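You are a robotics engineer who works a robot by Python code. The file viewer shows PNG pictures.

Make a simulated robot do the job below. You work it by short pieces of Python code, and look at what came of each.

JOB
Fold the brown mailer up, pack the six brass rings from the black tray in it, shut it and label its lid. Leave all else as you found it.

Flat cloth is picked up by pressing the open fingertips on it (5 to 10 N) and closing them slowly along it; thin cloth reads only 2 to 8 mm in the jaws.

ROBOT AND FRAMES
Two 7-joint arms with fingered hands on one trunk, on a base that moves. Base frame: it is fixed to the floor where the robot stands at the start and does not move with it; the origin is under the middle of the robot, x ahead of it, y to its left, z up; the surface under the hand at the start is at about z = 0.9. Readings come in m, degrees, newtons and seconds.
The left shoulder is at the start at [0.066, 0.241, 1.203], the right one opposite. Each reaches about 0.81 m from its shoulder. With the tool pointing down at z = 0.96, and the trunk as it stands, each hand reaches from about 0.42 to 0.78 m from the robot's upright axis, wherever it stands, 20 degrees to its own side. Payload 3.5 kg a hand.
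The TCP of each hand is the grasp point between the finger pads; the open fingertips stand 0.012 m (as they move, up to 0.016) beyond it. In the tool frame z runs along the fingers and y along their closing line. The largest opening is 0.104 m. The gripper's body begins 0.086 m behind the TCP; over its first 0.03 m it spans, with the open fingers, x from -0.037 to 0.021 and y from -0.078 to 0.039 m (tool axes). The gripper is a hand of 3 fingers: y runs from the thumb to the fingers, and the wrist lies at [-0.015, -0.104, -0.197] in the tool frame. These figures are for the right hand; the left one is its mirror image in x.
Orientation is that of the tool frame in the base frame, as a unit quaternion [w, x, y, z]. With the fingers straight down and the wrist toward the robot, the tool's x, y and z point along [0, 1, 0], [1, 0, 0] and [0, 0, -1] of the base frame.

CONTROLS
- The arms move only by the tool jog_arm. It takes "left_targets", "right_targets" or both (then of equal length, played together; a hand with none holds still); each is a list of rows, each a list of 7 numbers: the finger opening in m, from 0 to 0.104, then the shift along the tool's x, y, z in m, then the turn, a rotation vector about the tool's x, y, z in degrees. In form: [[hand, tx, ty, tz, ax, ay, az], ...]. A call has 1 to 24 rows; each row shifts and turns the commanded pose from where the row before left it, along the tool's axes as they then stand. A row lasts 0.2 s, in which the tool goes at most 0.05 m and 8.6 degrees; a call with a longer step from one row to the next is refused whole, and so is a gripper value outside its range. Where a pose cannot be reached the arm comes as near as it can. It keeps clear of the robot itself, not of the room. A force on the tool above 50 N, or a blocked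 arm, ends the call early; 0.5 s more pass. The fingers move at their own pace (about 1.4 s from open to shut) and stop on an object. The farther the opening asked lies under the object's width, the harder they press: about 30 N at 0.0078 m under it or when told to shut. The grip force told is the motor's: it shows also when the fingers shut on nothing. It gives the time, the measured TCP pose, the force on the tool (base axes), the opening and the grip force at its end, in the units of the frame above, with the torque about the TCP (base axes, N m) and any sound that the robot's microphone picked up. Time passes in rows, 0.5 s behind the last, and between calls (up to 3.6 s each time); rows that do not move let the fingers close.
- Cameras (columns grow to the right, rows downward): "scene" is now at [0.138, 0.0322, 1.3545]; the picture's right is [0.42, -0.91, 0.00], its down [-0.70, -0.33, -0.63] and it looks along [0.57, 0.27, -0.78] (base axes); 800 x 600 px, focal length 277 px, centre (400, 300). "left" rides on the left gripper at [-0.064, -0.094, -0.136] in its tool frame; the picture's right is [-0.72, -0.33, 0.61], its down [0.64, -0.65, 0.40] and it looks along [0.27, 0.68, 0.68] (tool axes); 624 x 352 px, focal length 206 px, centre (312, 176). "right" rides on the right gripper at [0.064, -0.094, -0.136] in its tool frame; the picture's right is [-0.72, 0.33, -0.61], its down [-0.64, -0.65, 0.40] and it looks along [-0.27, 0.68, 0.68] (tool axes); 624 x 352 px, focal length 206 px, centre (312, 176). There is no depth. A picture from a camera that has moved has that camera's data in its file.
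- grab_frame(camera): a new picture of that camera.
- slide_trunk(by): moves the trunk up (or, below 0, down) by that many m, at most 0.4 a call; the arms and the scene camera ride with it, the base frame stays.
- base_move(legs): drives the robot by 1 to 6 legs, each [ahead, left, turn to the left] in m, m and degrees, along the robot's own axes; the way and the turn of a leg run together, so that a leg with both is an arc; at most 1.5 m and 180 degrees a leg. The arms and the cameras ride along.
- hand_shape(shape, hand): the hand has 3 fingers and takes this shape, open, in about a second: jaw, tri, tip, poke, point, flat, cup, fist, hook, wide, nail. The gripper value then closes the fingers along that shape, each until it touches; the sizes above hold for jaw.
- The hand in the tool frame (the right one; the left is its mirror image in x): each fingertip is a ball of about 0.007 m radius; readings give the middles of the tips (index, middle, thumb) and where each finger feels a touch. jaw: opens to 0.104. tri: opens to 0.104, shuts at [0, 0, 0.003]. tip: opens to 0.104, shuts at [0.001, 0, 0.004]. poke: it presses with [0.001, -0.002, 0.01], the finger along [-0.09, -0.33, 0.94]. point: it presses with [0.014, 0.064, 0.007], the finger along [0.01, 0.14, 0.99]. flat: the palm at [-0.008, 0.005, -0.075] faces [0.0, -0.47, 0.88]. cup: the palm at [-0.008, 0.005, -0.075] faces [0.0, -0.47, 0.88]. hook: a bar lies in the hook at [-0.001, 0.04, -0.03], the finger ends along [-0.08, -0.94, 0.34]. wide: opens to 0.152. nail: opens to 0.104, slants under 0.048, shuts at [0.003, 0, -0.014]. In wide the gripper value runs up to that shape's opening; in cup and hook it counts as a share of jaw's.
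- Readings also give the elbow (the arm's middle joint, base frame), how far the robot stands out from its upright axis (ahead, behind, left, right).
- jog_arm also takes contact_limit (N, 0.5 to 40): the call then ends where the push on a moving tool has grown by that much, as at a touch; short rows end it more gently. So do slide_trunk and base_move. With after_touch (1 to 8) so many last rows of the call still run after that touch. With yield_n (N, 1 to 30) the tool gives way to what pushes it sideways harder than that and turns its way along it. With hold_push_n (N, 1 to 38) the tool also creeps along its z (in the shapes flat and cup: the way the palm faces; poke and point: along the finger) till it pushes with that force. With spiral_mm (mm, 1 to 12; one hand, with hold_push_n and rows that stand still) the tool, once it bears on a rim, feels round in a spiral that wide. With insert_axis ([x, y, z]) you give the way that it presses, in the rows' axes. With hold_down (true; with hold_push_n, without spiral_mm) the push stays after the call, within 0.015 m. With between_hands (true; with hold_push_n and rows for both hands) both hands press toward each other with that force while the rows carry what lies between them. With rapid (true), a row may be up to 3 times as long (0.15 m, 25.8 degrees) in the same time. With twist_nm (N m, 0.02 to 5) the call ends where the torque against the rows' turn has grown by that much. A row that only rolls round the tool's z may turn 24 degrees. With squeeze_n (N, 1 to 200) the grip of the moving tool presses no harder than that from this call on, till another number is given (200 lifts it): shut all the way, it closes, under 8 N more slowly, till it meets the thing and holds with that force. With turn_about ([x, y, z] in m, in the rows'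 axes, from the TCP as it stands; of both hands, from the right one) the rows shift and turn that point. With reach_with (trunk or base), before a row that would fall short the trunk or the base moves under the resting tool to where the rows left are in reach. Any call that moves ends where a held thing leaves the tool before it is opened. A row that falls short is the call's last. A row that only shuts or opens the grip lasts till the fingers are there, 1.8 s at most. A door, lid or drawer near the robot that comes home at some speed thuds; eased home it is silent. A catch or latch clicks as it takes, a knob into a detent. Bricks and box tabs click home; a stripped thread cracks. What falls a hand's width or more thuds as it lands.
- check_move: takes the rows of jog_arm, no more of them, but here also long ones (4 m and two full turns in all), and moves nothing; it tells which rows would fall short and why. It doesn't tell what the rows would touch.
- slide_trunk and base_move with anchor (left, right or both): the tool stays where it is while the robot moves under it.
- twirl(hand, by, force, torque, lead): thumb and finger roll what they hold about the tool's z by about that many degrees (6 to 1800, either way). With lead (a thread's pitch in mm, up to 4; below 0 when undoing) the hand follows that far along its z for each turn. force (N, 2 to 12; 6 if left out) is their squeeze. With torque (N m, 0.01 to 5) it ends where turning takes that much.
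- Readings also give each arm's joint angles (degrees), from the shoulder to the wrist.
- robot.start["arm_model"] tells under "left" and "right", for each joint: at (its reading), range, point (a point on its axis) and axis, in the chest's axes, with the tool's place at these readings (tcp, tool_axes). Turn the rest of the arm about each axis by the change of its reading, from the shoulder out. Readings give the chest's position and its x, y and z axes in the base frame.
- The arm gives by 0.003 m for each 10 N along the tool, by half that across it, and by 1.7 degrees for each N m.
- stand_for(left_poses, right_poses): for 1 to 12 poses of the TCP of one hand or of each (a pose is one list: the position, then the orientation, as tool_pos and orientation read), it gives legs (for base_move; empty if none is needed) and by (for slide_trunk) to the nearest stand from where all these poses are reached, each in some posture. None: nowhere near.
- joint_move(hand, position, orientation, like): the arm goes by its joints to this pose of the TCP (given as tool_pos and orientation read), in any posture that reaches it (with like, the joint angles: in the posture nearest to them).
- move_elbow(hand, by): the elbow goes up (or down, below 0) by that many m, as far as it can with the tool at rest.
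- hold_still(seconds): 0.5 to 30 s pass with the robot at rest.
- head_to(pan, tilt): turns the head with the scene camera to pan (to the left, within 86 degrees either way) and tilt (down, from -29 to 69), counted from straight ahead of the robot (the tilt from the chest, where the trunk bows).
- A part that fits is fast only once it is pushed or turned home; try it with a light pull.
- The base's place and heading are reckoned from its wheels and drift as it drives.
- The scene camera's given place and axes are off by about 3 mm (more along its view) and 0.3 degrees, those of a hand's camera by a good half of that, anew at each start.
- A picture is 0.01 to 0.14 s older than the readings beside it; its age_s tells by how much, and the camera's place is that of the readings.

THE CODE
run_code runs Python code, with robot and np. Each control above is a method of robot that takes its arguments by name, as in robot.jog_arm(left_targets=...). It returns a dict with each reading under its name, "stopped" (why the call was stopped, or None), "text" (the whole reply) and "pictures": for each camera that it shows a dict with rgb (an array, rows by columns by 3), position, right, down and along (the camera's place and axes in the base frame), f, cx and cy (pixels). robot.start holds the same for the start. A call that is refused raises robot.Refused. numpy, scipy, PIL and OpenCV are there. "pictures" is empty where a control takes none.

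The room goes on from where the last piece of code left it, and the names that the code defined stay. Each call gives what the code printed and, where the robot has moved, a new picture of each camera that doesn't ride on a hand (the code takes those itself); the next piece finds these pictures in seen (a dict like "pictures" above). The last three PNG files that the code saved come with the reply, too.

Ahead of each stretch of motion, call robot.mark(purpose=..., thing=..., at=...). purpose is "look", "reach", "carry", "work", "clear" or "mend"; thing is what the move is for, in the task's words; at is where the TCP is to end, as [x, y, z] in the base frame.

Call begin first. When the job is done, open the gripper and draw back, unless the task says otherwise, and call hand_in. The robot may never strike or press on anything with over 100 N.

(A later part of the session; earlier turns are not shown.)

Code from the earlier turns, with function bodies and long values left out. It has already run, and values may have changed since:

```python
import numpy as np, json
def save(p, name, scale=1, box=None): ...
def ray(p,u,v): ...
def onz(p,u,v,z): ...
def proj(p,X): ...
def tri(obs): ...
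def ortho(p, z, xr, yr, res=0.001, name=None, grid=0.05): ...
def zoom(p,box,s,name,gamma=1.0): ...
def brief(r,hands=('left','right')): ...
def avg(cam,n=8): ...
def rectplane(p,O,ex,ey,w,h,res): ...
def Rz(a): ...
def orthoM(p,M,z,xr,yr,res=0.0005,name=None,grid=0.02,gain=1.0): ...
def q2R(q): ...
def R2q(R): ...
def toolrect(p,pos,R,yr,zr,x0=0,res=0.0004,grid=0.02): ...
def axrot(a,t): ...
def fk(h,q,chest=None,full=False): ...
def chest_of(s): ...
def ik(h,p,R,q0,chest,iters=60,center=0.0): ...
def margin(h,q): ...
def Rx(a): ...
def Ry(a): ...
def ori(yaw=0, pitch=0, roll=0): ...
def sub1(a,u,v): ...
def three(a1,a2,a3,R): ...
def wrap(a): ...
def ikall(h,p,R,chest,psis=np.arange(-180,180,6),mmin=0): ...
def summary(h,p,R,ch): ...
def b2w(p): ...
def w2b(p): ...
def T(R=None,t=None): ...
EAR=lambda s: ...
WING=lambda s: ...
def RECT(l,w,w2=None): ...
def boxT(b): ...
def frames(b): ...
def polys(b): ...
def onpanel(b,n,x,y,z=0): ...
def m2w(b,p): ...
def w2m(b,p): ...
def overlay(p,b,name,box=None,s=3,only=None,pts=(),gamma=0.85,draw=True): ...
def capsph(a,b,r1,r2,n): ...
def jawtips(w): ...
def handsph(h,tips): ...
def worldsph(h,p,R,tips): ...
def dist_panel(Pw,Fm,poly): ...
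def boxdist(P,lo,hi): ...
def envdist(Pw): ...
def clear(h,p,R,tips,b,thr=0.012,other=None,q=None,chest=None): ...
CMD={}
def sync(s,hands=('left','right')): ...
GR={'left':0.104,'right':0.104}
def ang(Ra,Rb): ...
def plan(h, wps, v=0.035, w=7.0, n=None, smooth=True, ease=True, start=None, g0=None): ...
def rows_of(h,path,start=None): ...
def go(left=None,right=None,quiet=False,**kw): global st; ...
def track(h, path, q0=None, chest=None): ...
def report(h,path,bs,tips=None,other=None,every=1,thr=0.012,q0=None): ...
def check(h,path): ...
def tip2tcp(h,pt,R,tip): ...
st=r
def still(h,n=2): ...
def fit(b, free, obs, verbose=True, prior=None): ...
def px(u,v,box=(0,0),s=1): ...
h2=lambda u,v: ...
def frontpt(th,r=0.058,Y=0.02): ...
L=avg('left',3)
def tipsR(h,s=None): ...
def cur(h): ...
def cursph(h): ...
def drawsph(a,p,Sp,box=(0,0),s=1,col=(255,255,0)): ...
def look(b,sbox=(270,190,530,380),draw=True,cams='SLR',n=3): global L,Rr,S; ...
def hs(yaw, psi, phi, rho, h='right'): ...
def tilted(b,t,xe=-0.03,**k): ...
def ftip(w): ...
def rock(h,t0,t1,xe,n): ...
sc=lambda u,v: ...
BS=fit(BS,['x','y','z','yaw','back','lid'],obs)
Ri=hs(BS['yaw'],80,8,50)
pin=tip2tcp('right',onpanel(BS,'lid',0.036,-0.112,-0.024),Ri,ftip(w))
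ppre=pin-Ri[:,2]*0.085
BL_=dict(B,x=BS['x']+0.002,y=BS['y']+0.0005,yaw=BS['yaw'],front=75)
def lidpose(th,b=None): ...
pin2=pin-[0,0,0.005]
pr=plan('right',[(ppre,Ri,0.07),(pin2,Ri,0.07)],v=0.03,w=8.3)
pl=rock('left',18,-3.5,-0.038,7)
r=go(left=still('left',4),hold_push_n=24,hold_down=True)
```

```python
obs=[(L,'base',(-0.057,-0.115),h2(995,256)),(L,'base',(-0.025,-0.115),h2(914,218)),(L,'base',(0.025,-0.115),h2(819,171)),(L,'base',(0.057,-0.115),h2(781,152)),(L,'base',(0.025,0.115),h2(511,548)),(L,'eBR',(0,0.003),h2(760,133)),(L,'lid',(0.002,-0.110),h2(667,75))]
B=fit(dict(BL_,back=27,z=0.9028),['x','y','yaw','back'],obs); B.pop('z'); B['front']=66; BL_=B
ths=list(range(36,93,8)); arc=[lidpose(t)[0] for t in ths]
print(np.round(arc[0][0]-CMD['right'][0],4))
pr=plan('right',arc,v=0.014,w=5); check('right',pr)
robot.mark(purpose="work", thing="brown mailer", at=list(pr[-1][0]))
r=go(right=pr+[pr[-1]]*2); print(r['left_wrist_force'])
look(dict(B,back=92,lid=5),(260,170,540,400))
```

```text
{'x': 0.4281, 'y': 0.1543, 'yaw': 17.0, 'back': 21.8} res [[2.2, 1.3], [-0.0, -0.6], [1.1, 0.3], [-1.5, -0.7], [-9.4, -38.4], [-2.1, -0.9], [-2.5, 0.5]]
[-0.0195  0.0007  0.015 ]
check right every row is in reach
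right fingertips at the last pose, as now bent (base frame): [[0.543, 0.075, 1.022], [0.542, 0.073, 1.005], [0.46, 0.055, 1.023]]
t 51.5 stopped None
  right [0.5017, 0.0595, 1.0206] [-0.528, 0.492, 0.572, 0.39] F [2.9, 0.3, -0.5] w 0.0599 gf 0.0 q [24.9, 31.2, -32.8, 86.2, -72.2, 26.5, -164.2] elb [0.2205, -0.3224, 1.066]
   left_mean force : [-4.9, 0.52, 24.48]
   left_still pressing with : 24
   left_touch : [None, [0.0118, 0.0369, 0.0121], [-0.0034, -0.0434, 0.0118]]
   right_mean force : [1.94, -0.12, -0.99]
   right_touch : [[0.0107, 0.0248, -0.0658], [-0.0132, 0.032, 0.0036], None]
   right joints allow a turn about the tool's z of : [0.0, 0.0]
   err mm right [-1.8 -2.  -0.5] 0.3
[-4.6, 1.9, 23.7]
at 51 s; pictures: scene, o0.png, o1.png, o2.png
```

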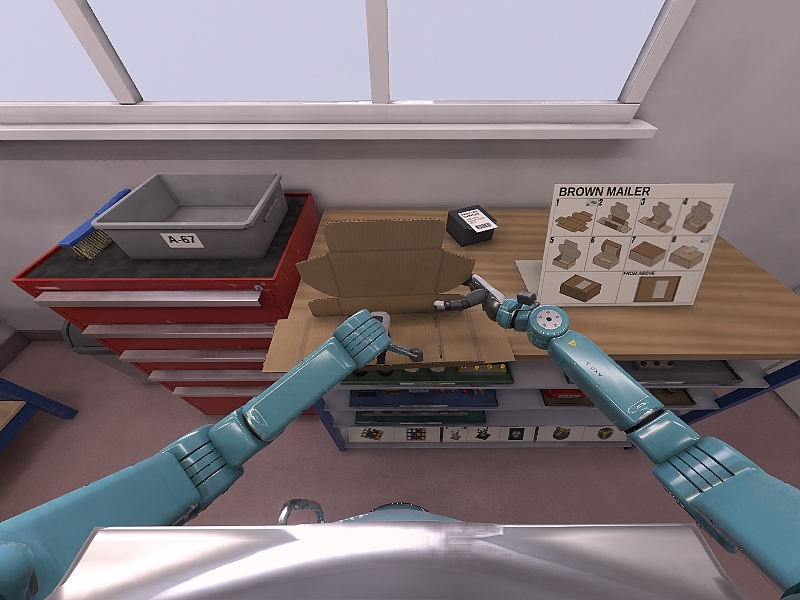

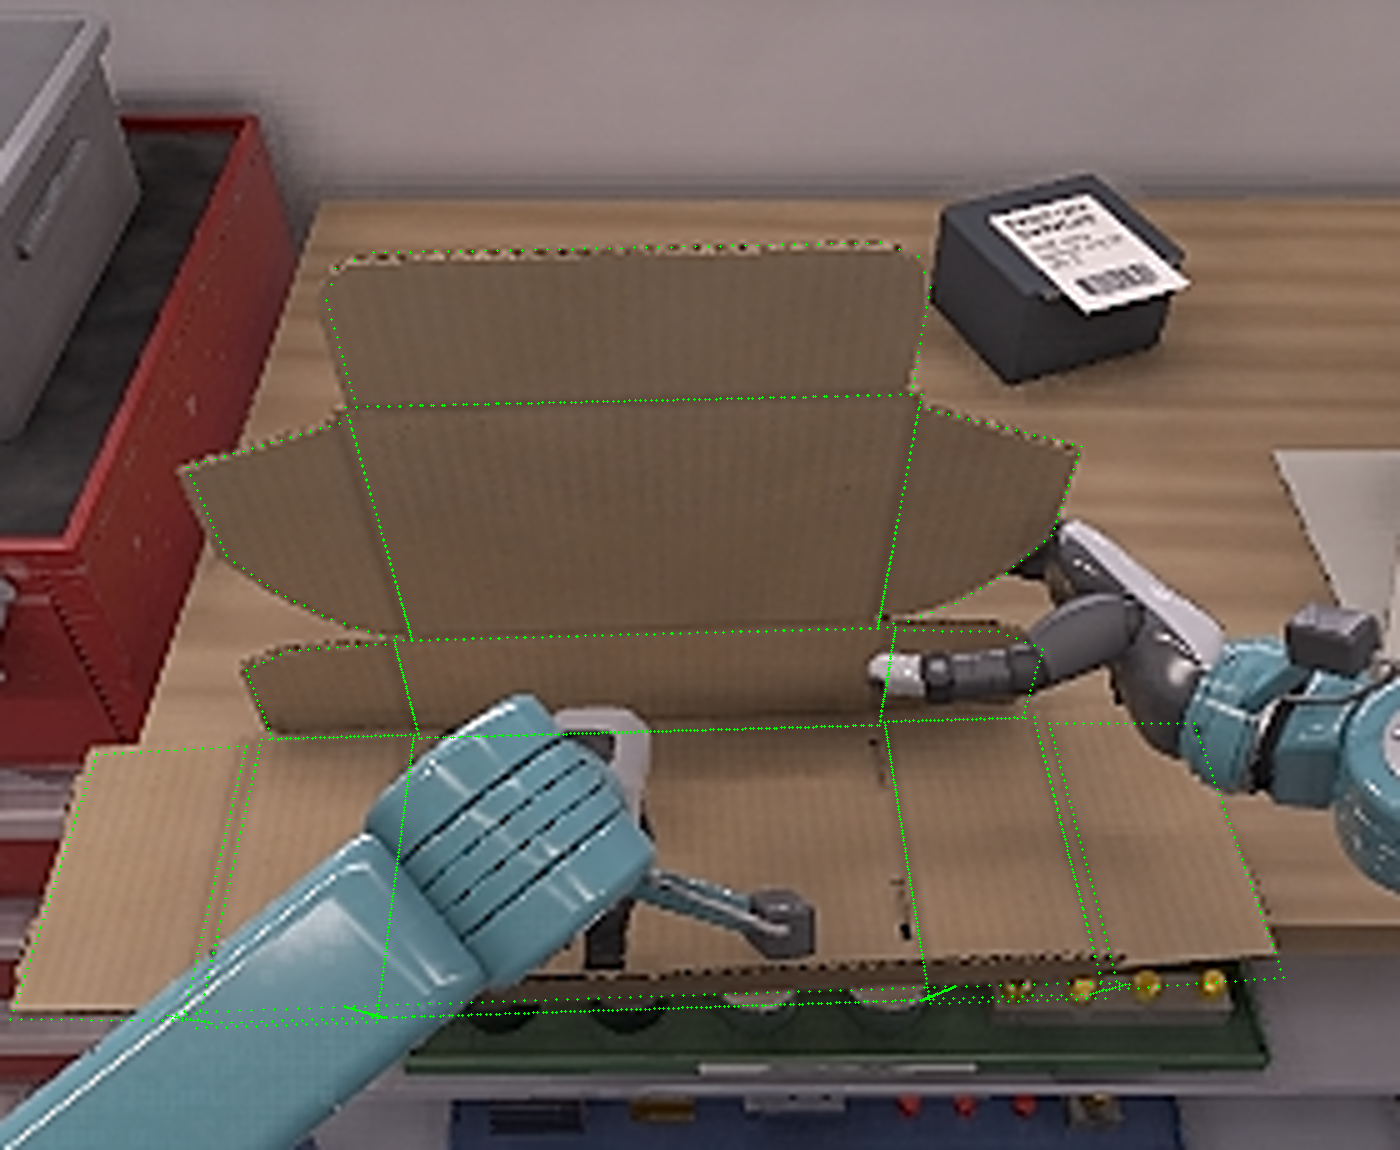

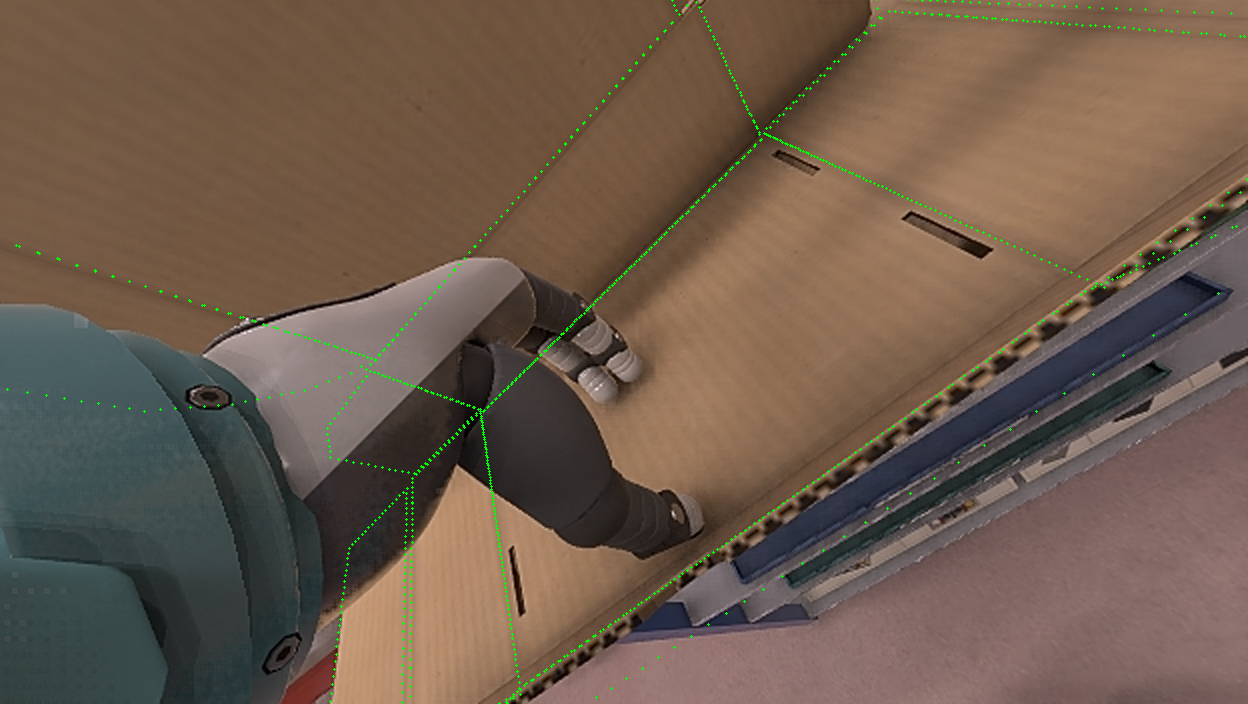

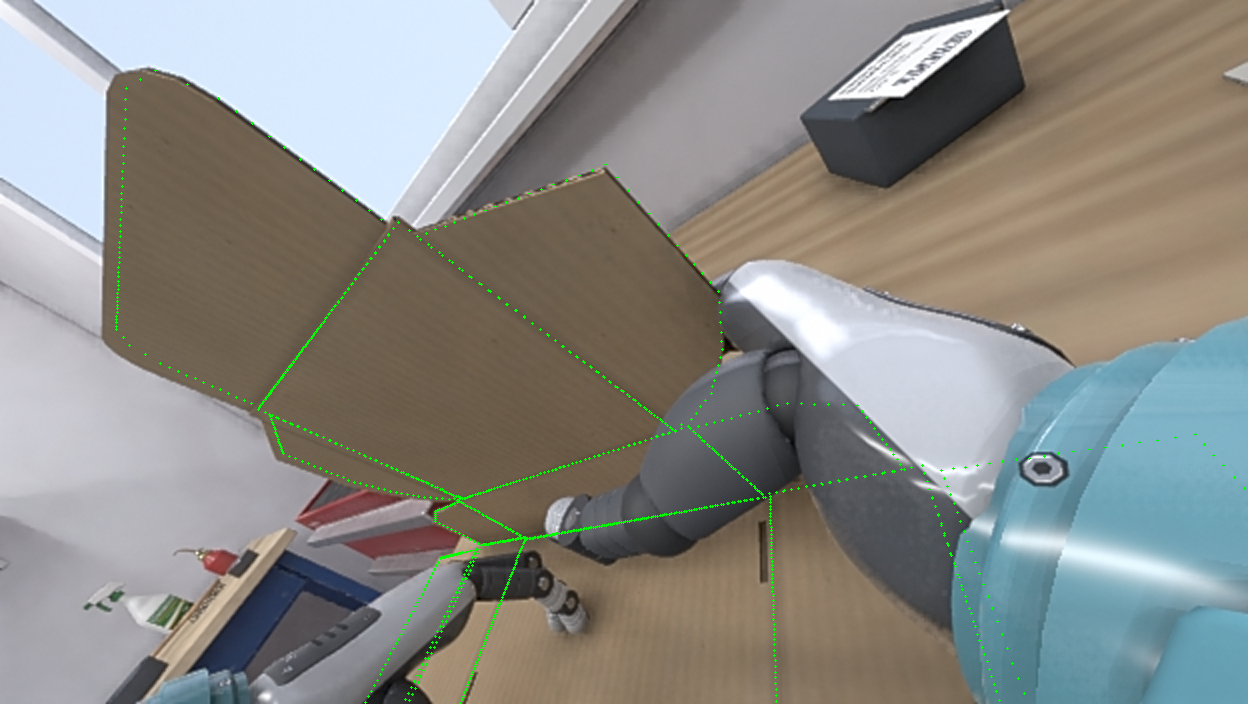

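```python
B=dict(B,x=B['x']+0.001)
def lidpose2(th,psi,phi,rho,w=0.055,Y=-0.114,s=0.036):
    b=dict(B,back=th,lid=6); R=hs(b['yaw'],psi,phi,rho); t=jawtips(w); n=frames(b)['lid'][:3,2]
    tip=max(t[:2],key=lambda x:(R@x)@n); c=onpanel(b,'lid',s,Y,-0.009)
    p=c-R@t[:2].mean(0); p=p-n*((R@(tip-t[:2].mean(0)))@n)
    return (p,R,w),b
for psi,phi,rho in [(86,8,5),(86,2,2),(82,8,8)]:
    arc=[lidpose2(t,np.interp(t,[92,124],[86,psi]),np.interp(t,[92,124],[8,phi]),np.interp(t,[92,124],[4,rho])) for t in (100,108,116,124)]
    report('right',[a[0] for a in arc],[a[1] for a in arc],other=cursph('left')); check('right',plan('right',[a[0] for a in arc],v=0.012))
for t in (112,118,124): print(t,clear('left',*cur('left'),tipsR('left'),dict(B,back=t,lid=6)))
```

```text
0 ([22, 31, -29, 89, -76, 28, -162], 10) ['fing-lid:2', 'fing-wR:1', 'palm-wR:-0']
1 ([19, 32, -28, 92, -78, 28, -160], 11) ['fing-lid:2', 'fing-wR:1', 'palm-wR:2']
2 ([16, 32, -27, 95, -79, 27, -160], 12) ['fing-lid:2', 'fing-wR:1', 'thumb-wR:9', 'palm-wR:3']
3 ([13, 33, -26, 97, -80, 27, -160], 12) ['fing-lid:2', 'fing-wR:1', 'thumb-wR:-0', 'palm-wR:4']
check right every row is in reach
right fingertips at the last pose, as now bent (base frame): [[0.488, 0.054, 1.009], [0.487, 0.052, 0.992], [0.414, 0.036, 1.01]]
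0 ([21, 29, -27, 88, -74, 30, -166], 5) ['fing-lid:2', 'fing-wR:1', 'palm-wR:1']
1 ([16, 27, -23, 90, -73, 31, -168], 3) ['fing-lid:2', 'fing-wR:1', 'palm-wR:3']
2 ([11, 22, -15, 91, -78, 37, -170], 2) ['fing-lid:2', 'fing-wR:1', 'palm-wR:4']
3 ([45, 49, -82, 91, -130, -25, -84], 33) ['fing-lid:2', 'fing-wR:1', 'thumb-wR:8', 'palm-wR:4']
check right every row is in reach
right fingertips at the last pose, as now bent (base frame): [[0.487, 0.053, 1.009], [0.487, 0.052, 0.992], [0.414, 0.035, 1.006]]
0 ([21, 31, -30, 90, -79, 27, -158], 13) ['fing-lid:2', 'fing-wR:1', 'palm-wR:-1']
1 ([18, 32, -28, 95, -85, 25, -152], 19) ['fing-lid:2', 'fing-wR:1', 'palm-wR:-0']
2 ([16, 35, -30, 98, -88, 21, -147], 25) ['fing-lid:2', 'fing-wR:1', 'thumb-wR:10', 'palm-wR:1']
3 ([13, 35, -30, 101, -93, 20, -142], 30) ['fing-lid:2', 'fing-wR:1', 'thumb-wR:0', 'palm-wR:1']
check right every row is in reach
right fingertips at the last pose, as now bent (base frame): [[0.489, 0.054, 1.009], [0.487, 0.051, 0.993], [0.414, 0.042, 1.014]]
112 ['fing-bench:4', 'fing-base:1', 'thumb-base:2', 'thumb-front:7']
118 ['fing-bench:4', 'fing-base:1', 'thumb-base:2', 'thumb-front:7', 'fing-lid:12', 'palm-lid:8', 'wrist-tuck:10']
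124 ['fing-bench:4', 'fing-base:1', 'thumb-base:2', 'thumb-front:7', 'fing-back:11', 'fing-lid:-0', 'palm-lid:-5', 'flange-lid:2', 'flange-tuck:-2', 'wrist-tuck:-21']
at 51 s; pictures: scene
```

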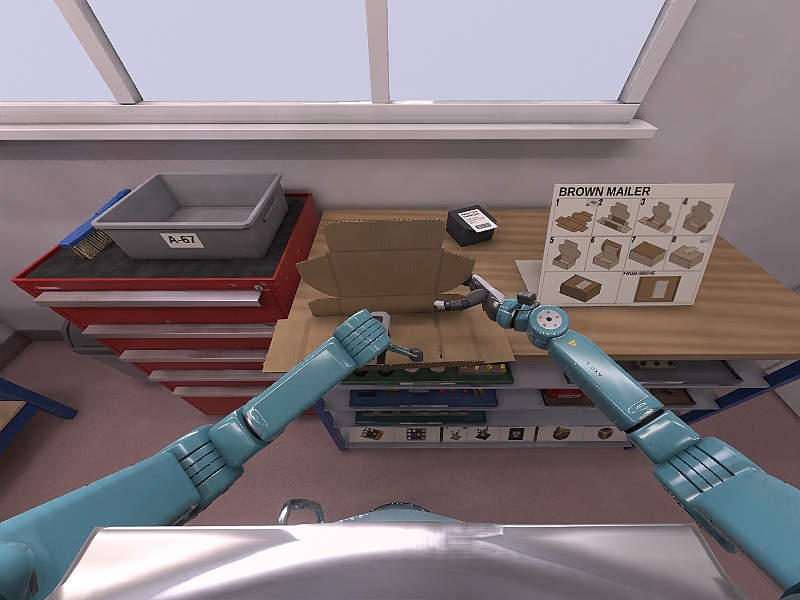

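```python
arc=[lidpose2(t,np.interp(t,[92,122],[86,84]),8,np.interp(t,[92,122],[4,4]))[0] for t in (100,108,115,122)]
pr=plan('right',arc,v=0.011)
robot.mark(purpose="work", thing="brown mailer", at=list(pr[-1][0]))
r=go(right=pr+[pr[-1]]*3); print(r['left_wrist_force'])
look(dict(B,back=122,lid=6,front=72),(260,190,540,420))
```

```text
t 53.6 stopped None
  right [0.4533, 0.0444, 1.0102] [-0.522, 0.499, 0.566, 0.397] F [2.9, 0.5, 0.0] w 0.0552 gf 0.0 q [15.0, 36.6, -32.7, 98.0, -74.8, 19.1, -161.7] elb [0.1867, -0.354, 1.064]
   left_mean force : [-5.64, 0.76, 23.61]
   left_still pressing with : 24
   left_touch : [None, [0.012, 0.0373, 0.0125], [-0.0035, -0.0423, 0.0118]]
   right_mean force : [2.33, 0.79, 0.15]
   right_touch : [None, [-0.0152, 0.0307, 0.0032], None]
   right joints allow a turn about the tool's z of : [0.0, 0.0]
   err mm right [-1.6  1.1  0.6] 0.4
[-5.4, 0.6, 23.8]
at 54 s; pictures: scene, o0.png, o1.png, o2.png
```

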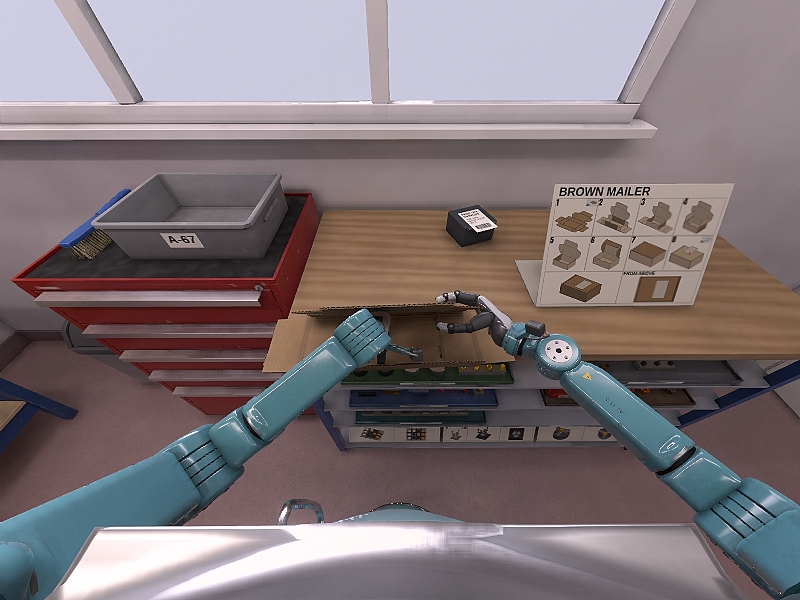

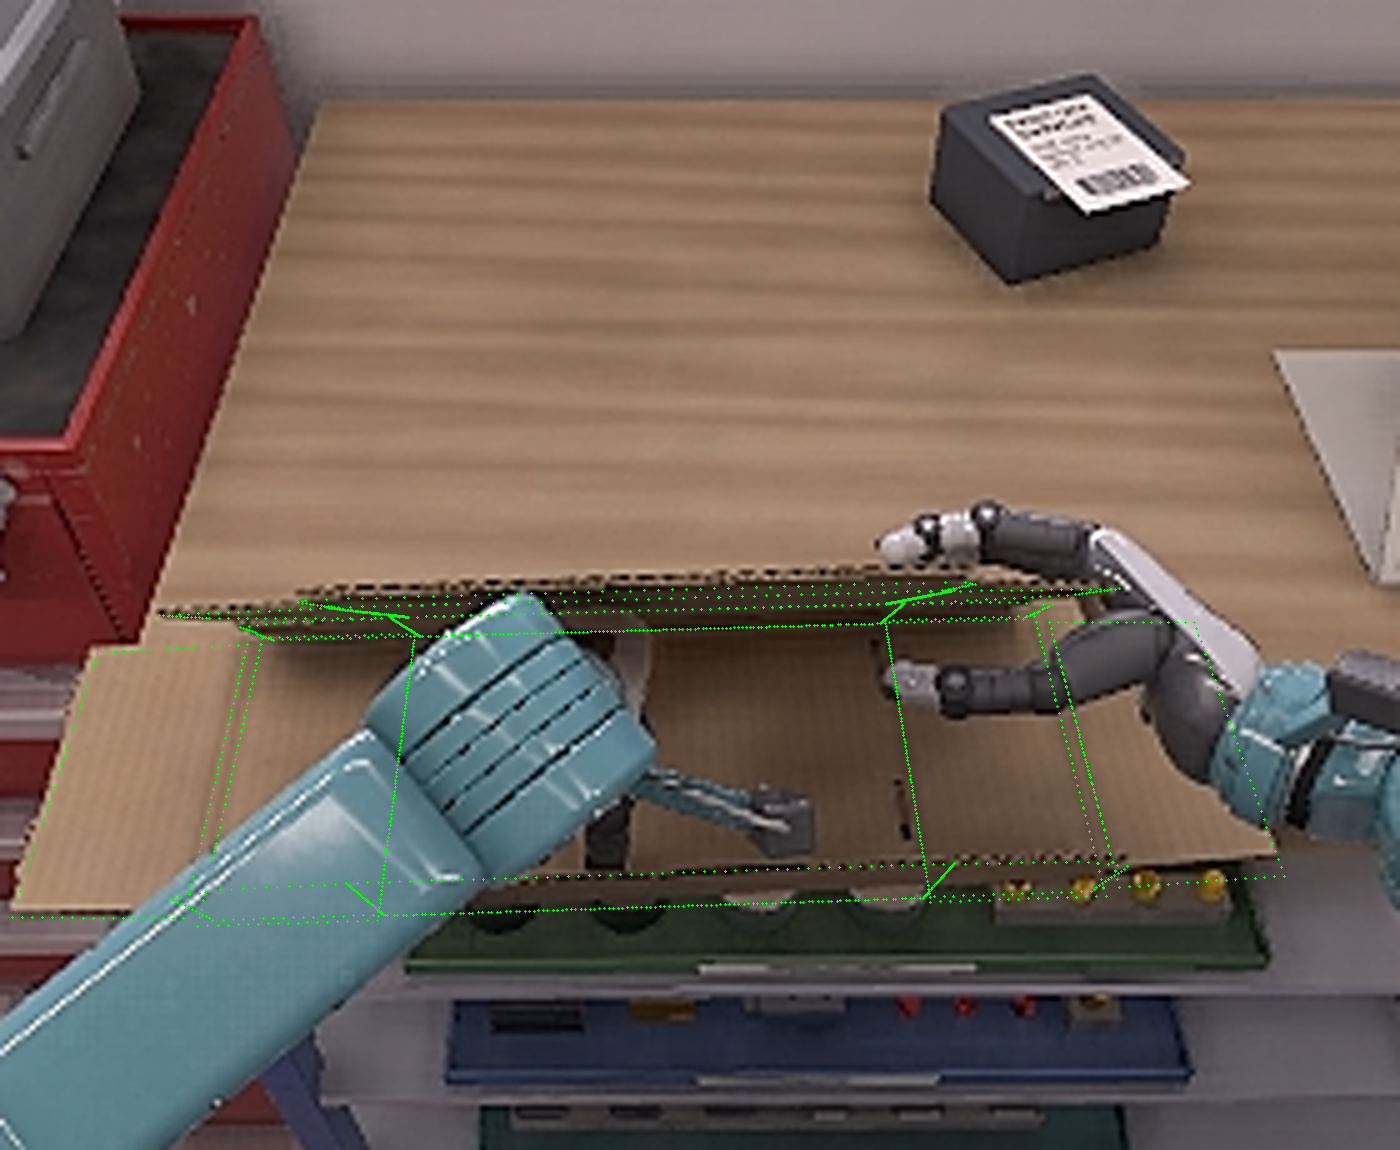

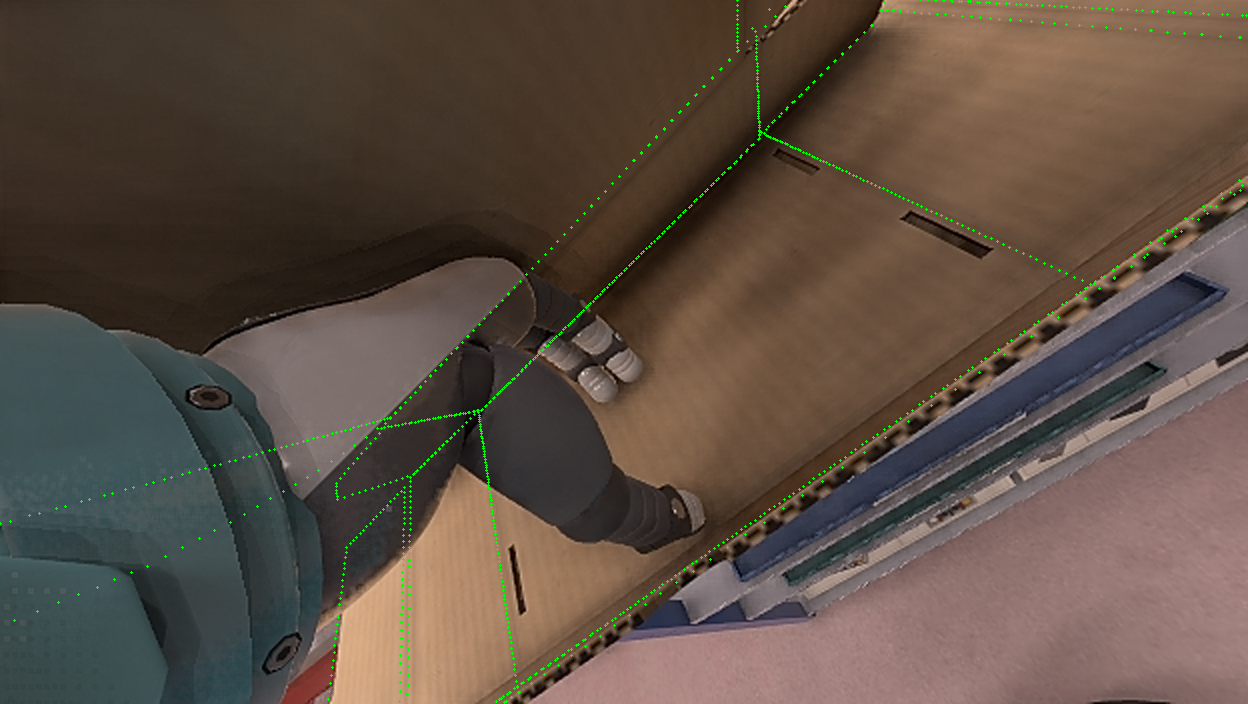

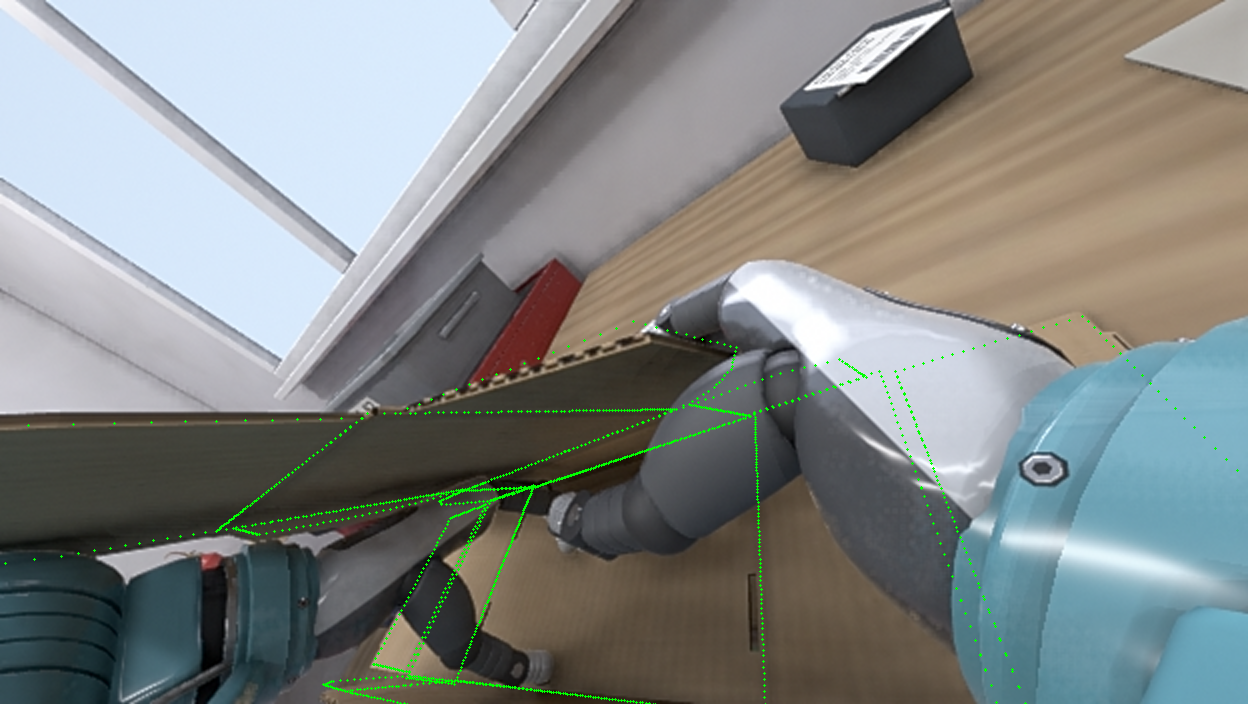

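```python
wps=[lidpose2(t,85,8,5,w,Y)[0] for t,w,Y in ((105,0.06,-0.114),(88,0.07,-0.116),(72,0.08,-0.125))]
p,R,_=lidpose2(70,82,14,4,0.085,-0.195,0.025)[0]; wps.append((p,R,0.085))
pr=plan('right',wps,v=0.022); report('right',pr,dict(B,back=80,lid=1),every=2)
robot.mark(purpose="clear", thing="brown mailer", at=list(pr[-1][0]))
r=go(right=pr)
look(dict(B,back=81,lid=0,front=72),(260,170,540,400))
```

```text
0 ([16, 34, -30, 96, -79, 23, -158], 13) []
2 ([23, 29, -28, 87, -79, 29, -159], 12) ['fing-lid:3', 'fing-wR:-3']
4 ([27, 24, -23, 77, -80, 36, -165], 6) ['fing-wR:8']
6 ([25, 27, -18, 77, -82, 39, -166], 6) []
7 ([24, 27, -16, 78, -83, 41, -166], 6) []
t 56.5 stopped None
  right [0.5515, -0.008, 0.9996] [-0.484, 0.531, 0.581, 0.382] F [0.0, -0.2, -0.1] w 0.085 gf 0.0 q [26.7, 34.3, -27.7, 77.4, -70.0, 32.8, -169.9] elb [0.2311, -0.3343, 1.0769]
   left_still pressing with : 24
   left_touch : [None, [0.0118, 0.0374, 0.012], [-0.0038, -0.0426, 0.0123]]
   right joints allow a turn about the tool's z of : [110.0, 0.0]
   err mm right [-1.3 -0.8 -2.8] 0.3
at 57 s; pictures: scene, o0.png, o1.png, o2.png
```

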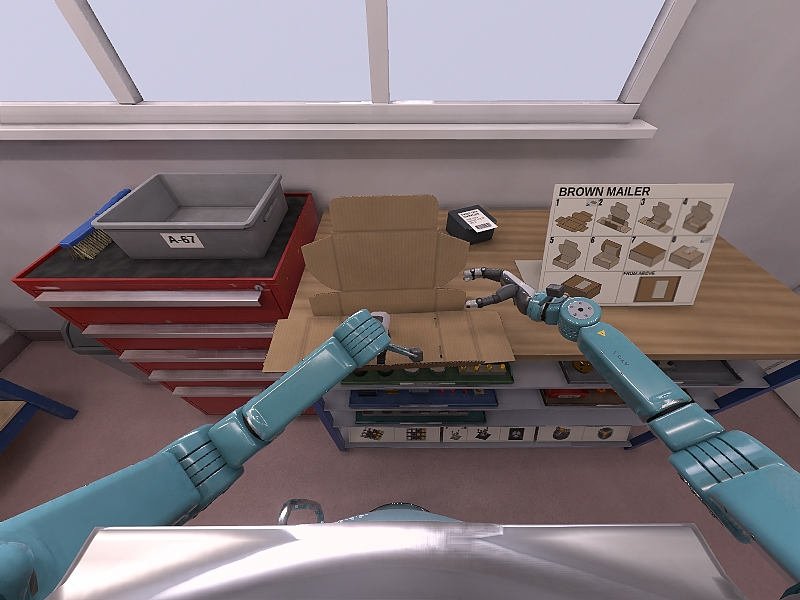

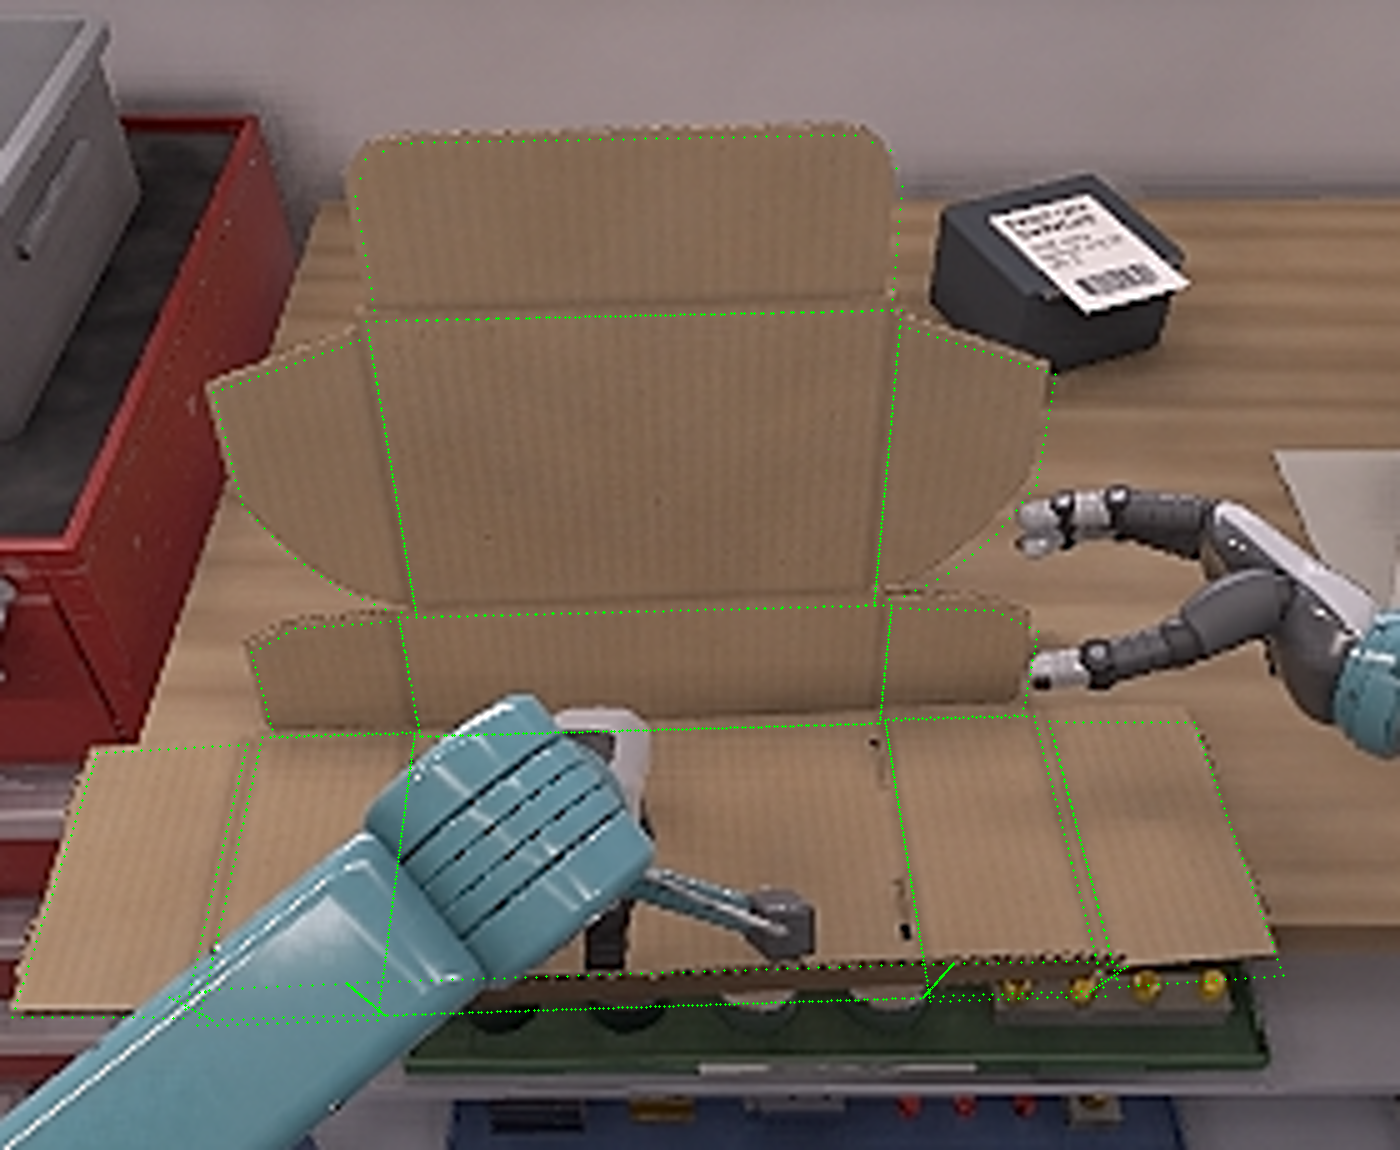

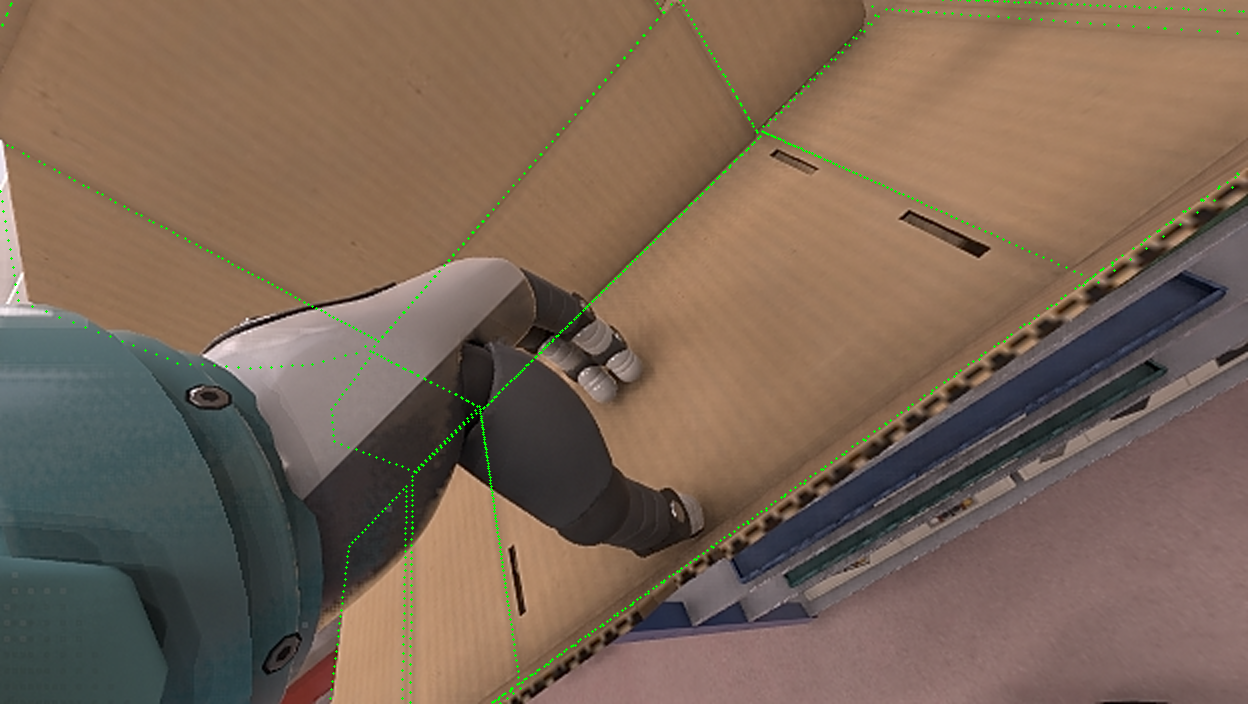

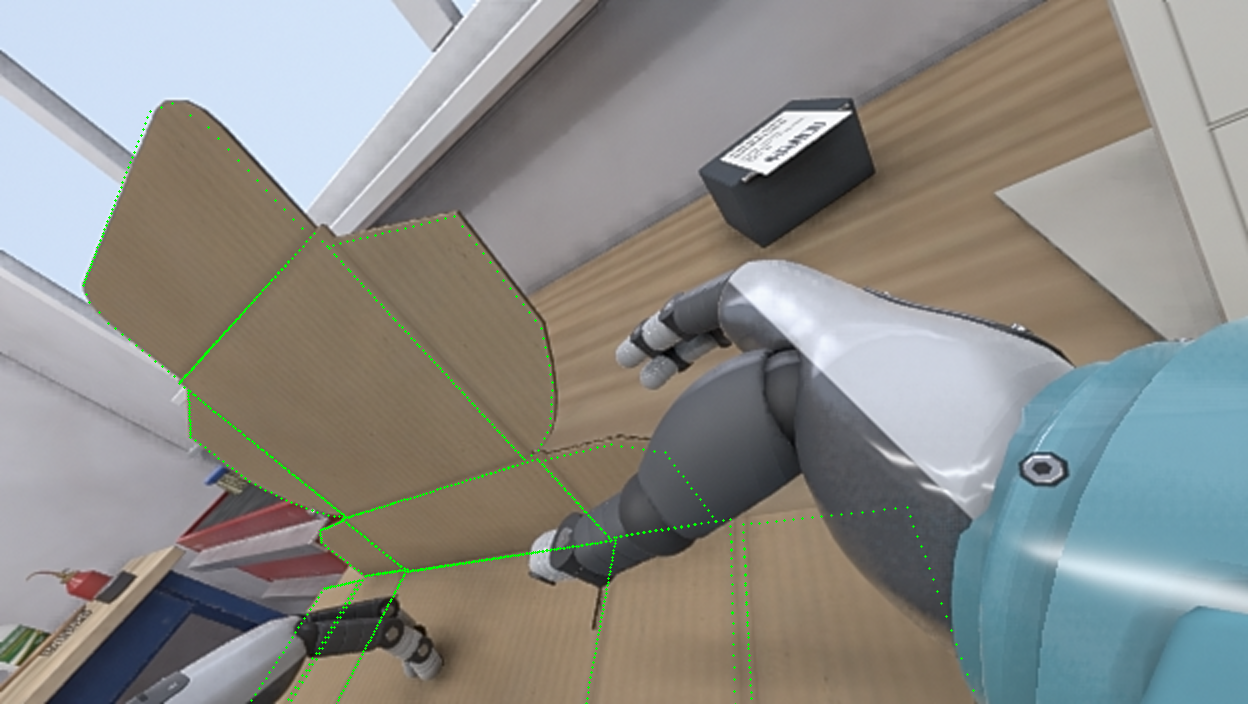

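```python
B=dict(B,back=80.5,lid=0.5,front=72,x=B['x']+0.001)
def touchpose(h,b,panel,x,y,R,w,which='f',gap=0.009,side=-1):
    # put the leading fingertip (or the thumb) on the panel's outer (side=-1) or inner face
    t=jawtips(w).copy()
    if h=='left': t[:,0]*=-1
    t=t[:2] if which=='f' else t[2:] if which=='t' else t
    n=-side*frames(b)[panel][:3,2]; m=t.mean(0); lead=max((R@(x_-m))@n for x_ in t)
    return (onpanel(b,panel,x,y,side*gap)-R@m-n*lead,R,w)
def earB(h,e,gap=0.009,r=0.054):
    nm='eBR' if h=='right' else 'eBL'; s=1 if h=='right' else -1
    b=dict(B,**{nm:e}); R=hs(B['yaw'],np.interp(e,[0,118],[76,72]),np.interp(e,[0,60],[24,32]),np.interp(e,[0,118],[8,12]),h)
    return touchpose(h,b,nm,r,s*0.040,R,np.interp(e,[0,50,118],[0.07,0.05,0.035]),gap=gap),b
es=[0,15,30,45,60,75,90,105,118]
arc=[earB('right',0,0.02)]+[earB('right',e) for e in es[1:]]
report('right',[a[0] for a in arc],[a[1] for a in arc],other=cursph('left'))
pr=plan('right',[a[0] for a in arc],v=0.018); check('right',pr); print(len(pr))
for x in pr[:5]: print(clear('right',x[0],x[1],jawtips(x[2]),B))
```

```text
0 ([21, 27, -24, 84, -113, 30, -139], 32) ['fing-eBR:8']
1 ([16, 28, -22, 92, -122, 33, -130], 41) ['fing-eBR:1']
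2 ([14, 27, -20, 96, -129, 37, -126], 34) ['fing-eBR:1']
3 ([12, 25, -18, 100, -136, 41, -122], 27) ['fing-eBR:1']
4 ([10, 23, -17, 104, -142, 45, -118], 21) ['fing-eBR:1']
5 ([9, 21, -17, 106, -146, 46, -117], 17) ['fing-eBR:1']
6 ([8, 18, -17, 107, -150, 48, -115], 14) ['fing-eBR:1']
7 ([8, 16, -18, 107, -154, 49, -113], 10) ['fing-eBR:1']
8 ([9, 13, -18, 107, -157, 50, -112], 7) ['fing-eBR:1']
check right every row is in reach
right fingertips at the last pose, as now bent (base frame): [[0.516, 0.065, 0.951], [0.512, 0.056, 0.937], [0.417, 0.074, 0.965]]
11
[]
[]
[]
['fing-eBR:9']
['fing-eBR:-7']
at 57 s; pictures: scene
```

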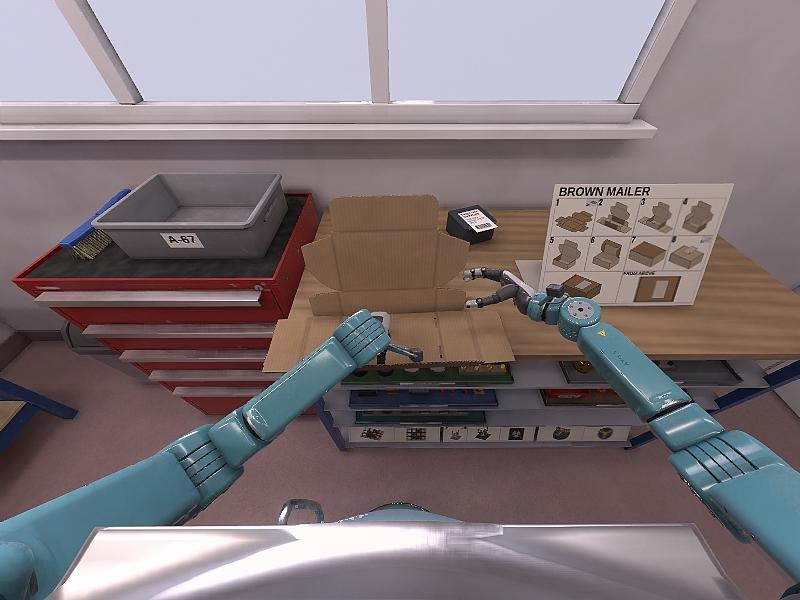

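```python
robot.mark(purpose="work", thing="brown mailer", at=list(pr[-1][0]))
pe,Re,_=arc[-1][0]
back=plan('right',[(pe+Rz(B['yaw'])@[-0.005,-0.06,0.012],Re,0.035)],v=0.025,start=pr[-1][:2],g0=0.035)
r=go(right=pr+[pr[-1]]+back)
look(dict(B,eBR=80),(260,170,540,400))
```

```text
t 60.1 stopped None
  right [0.4809, 0.006, 0.9702] [-0.378, 0.684, 0.543, 0.308] F [1.4, 0.9, 0.0] w 0.0346 gf 0.1 q [13.9, 36.3, -28.8, 109.4, -148.4, 40.8, -95.1] elb [0.1817, -0.3563, 1.0597]
   left_still pressing with : 24
   left_touch : [None, [0.0118, 0.0368, 0.0123], [-0.0026, -0.0435, 0.0118]]
   right joints allow a turn about the tool's z of : [310.0, -150.0]
   err mm right [ 0.8  0.5 -0.1] 0.5
at 60 s; pictures: scene, o0.png, o1.png, o2.png
```

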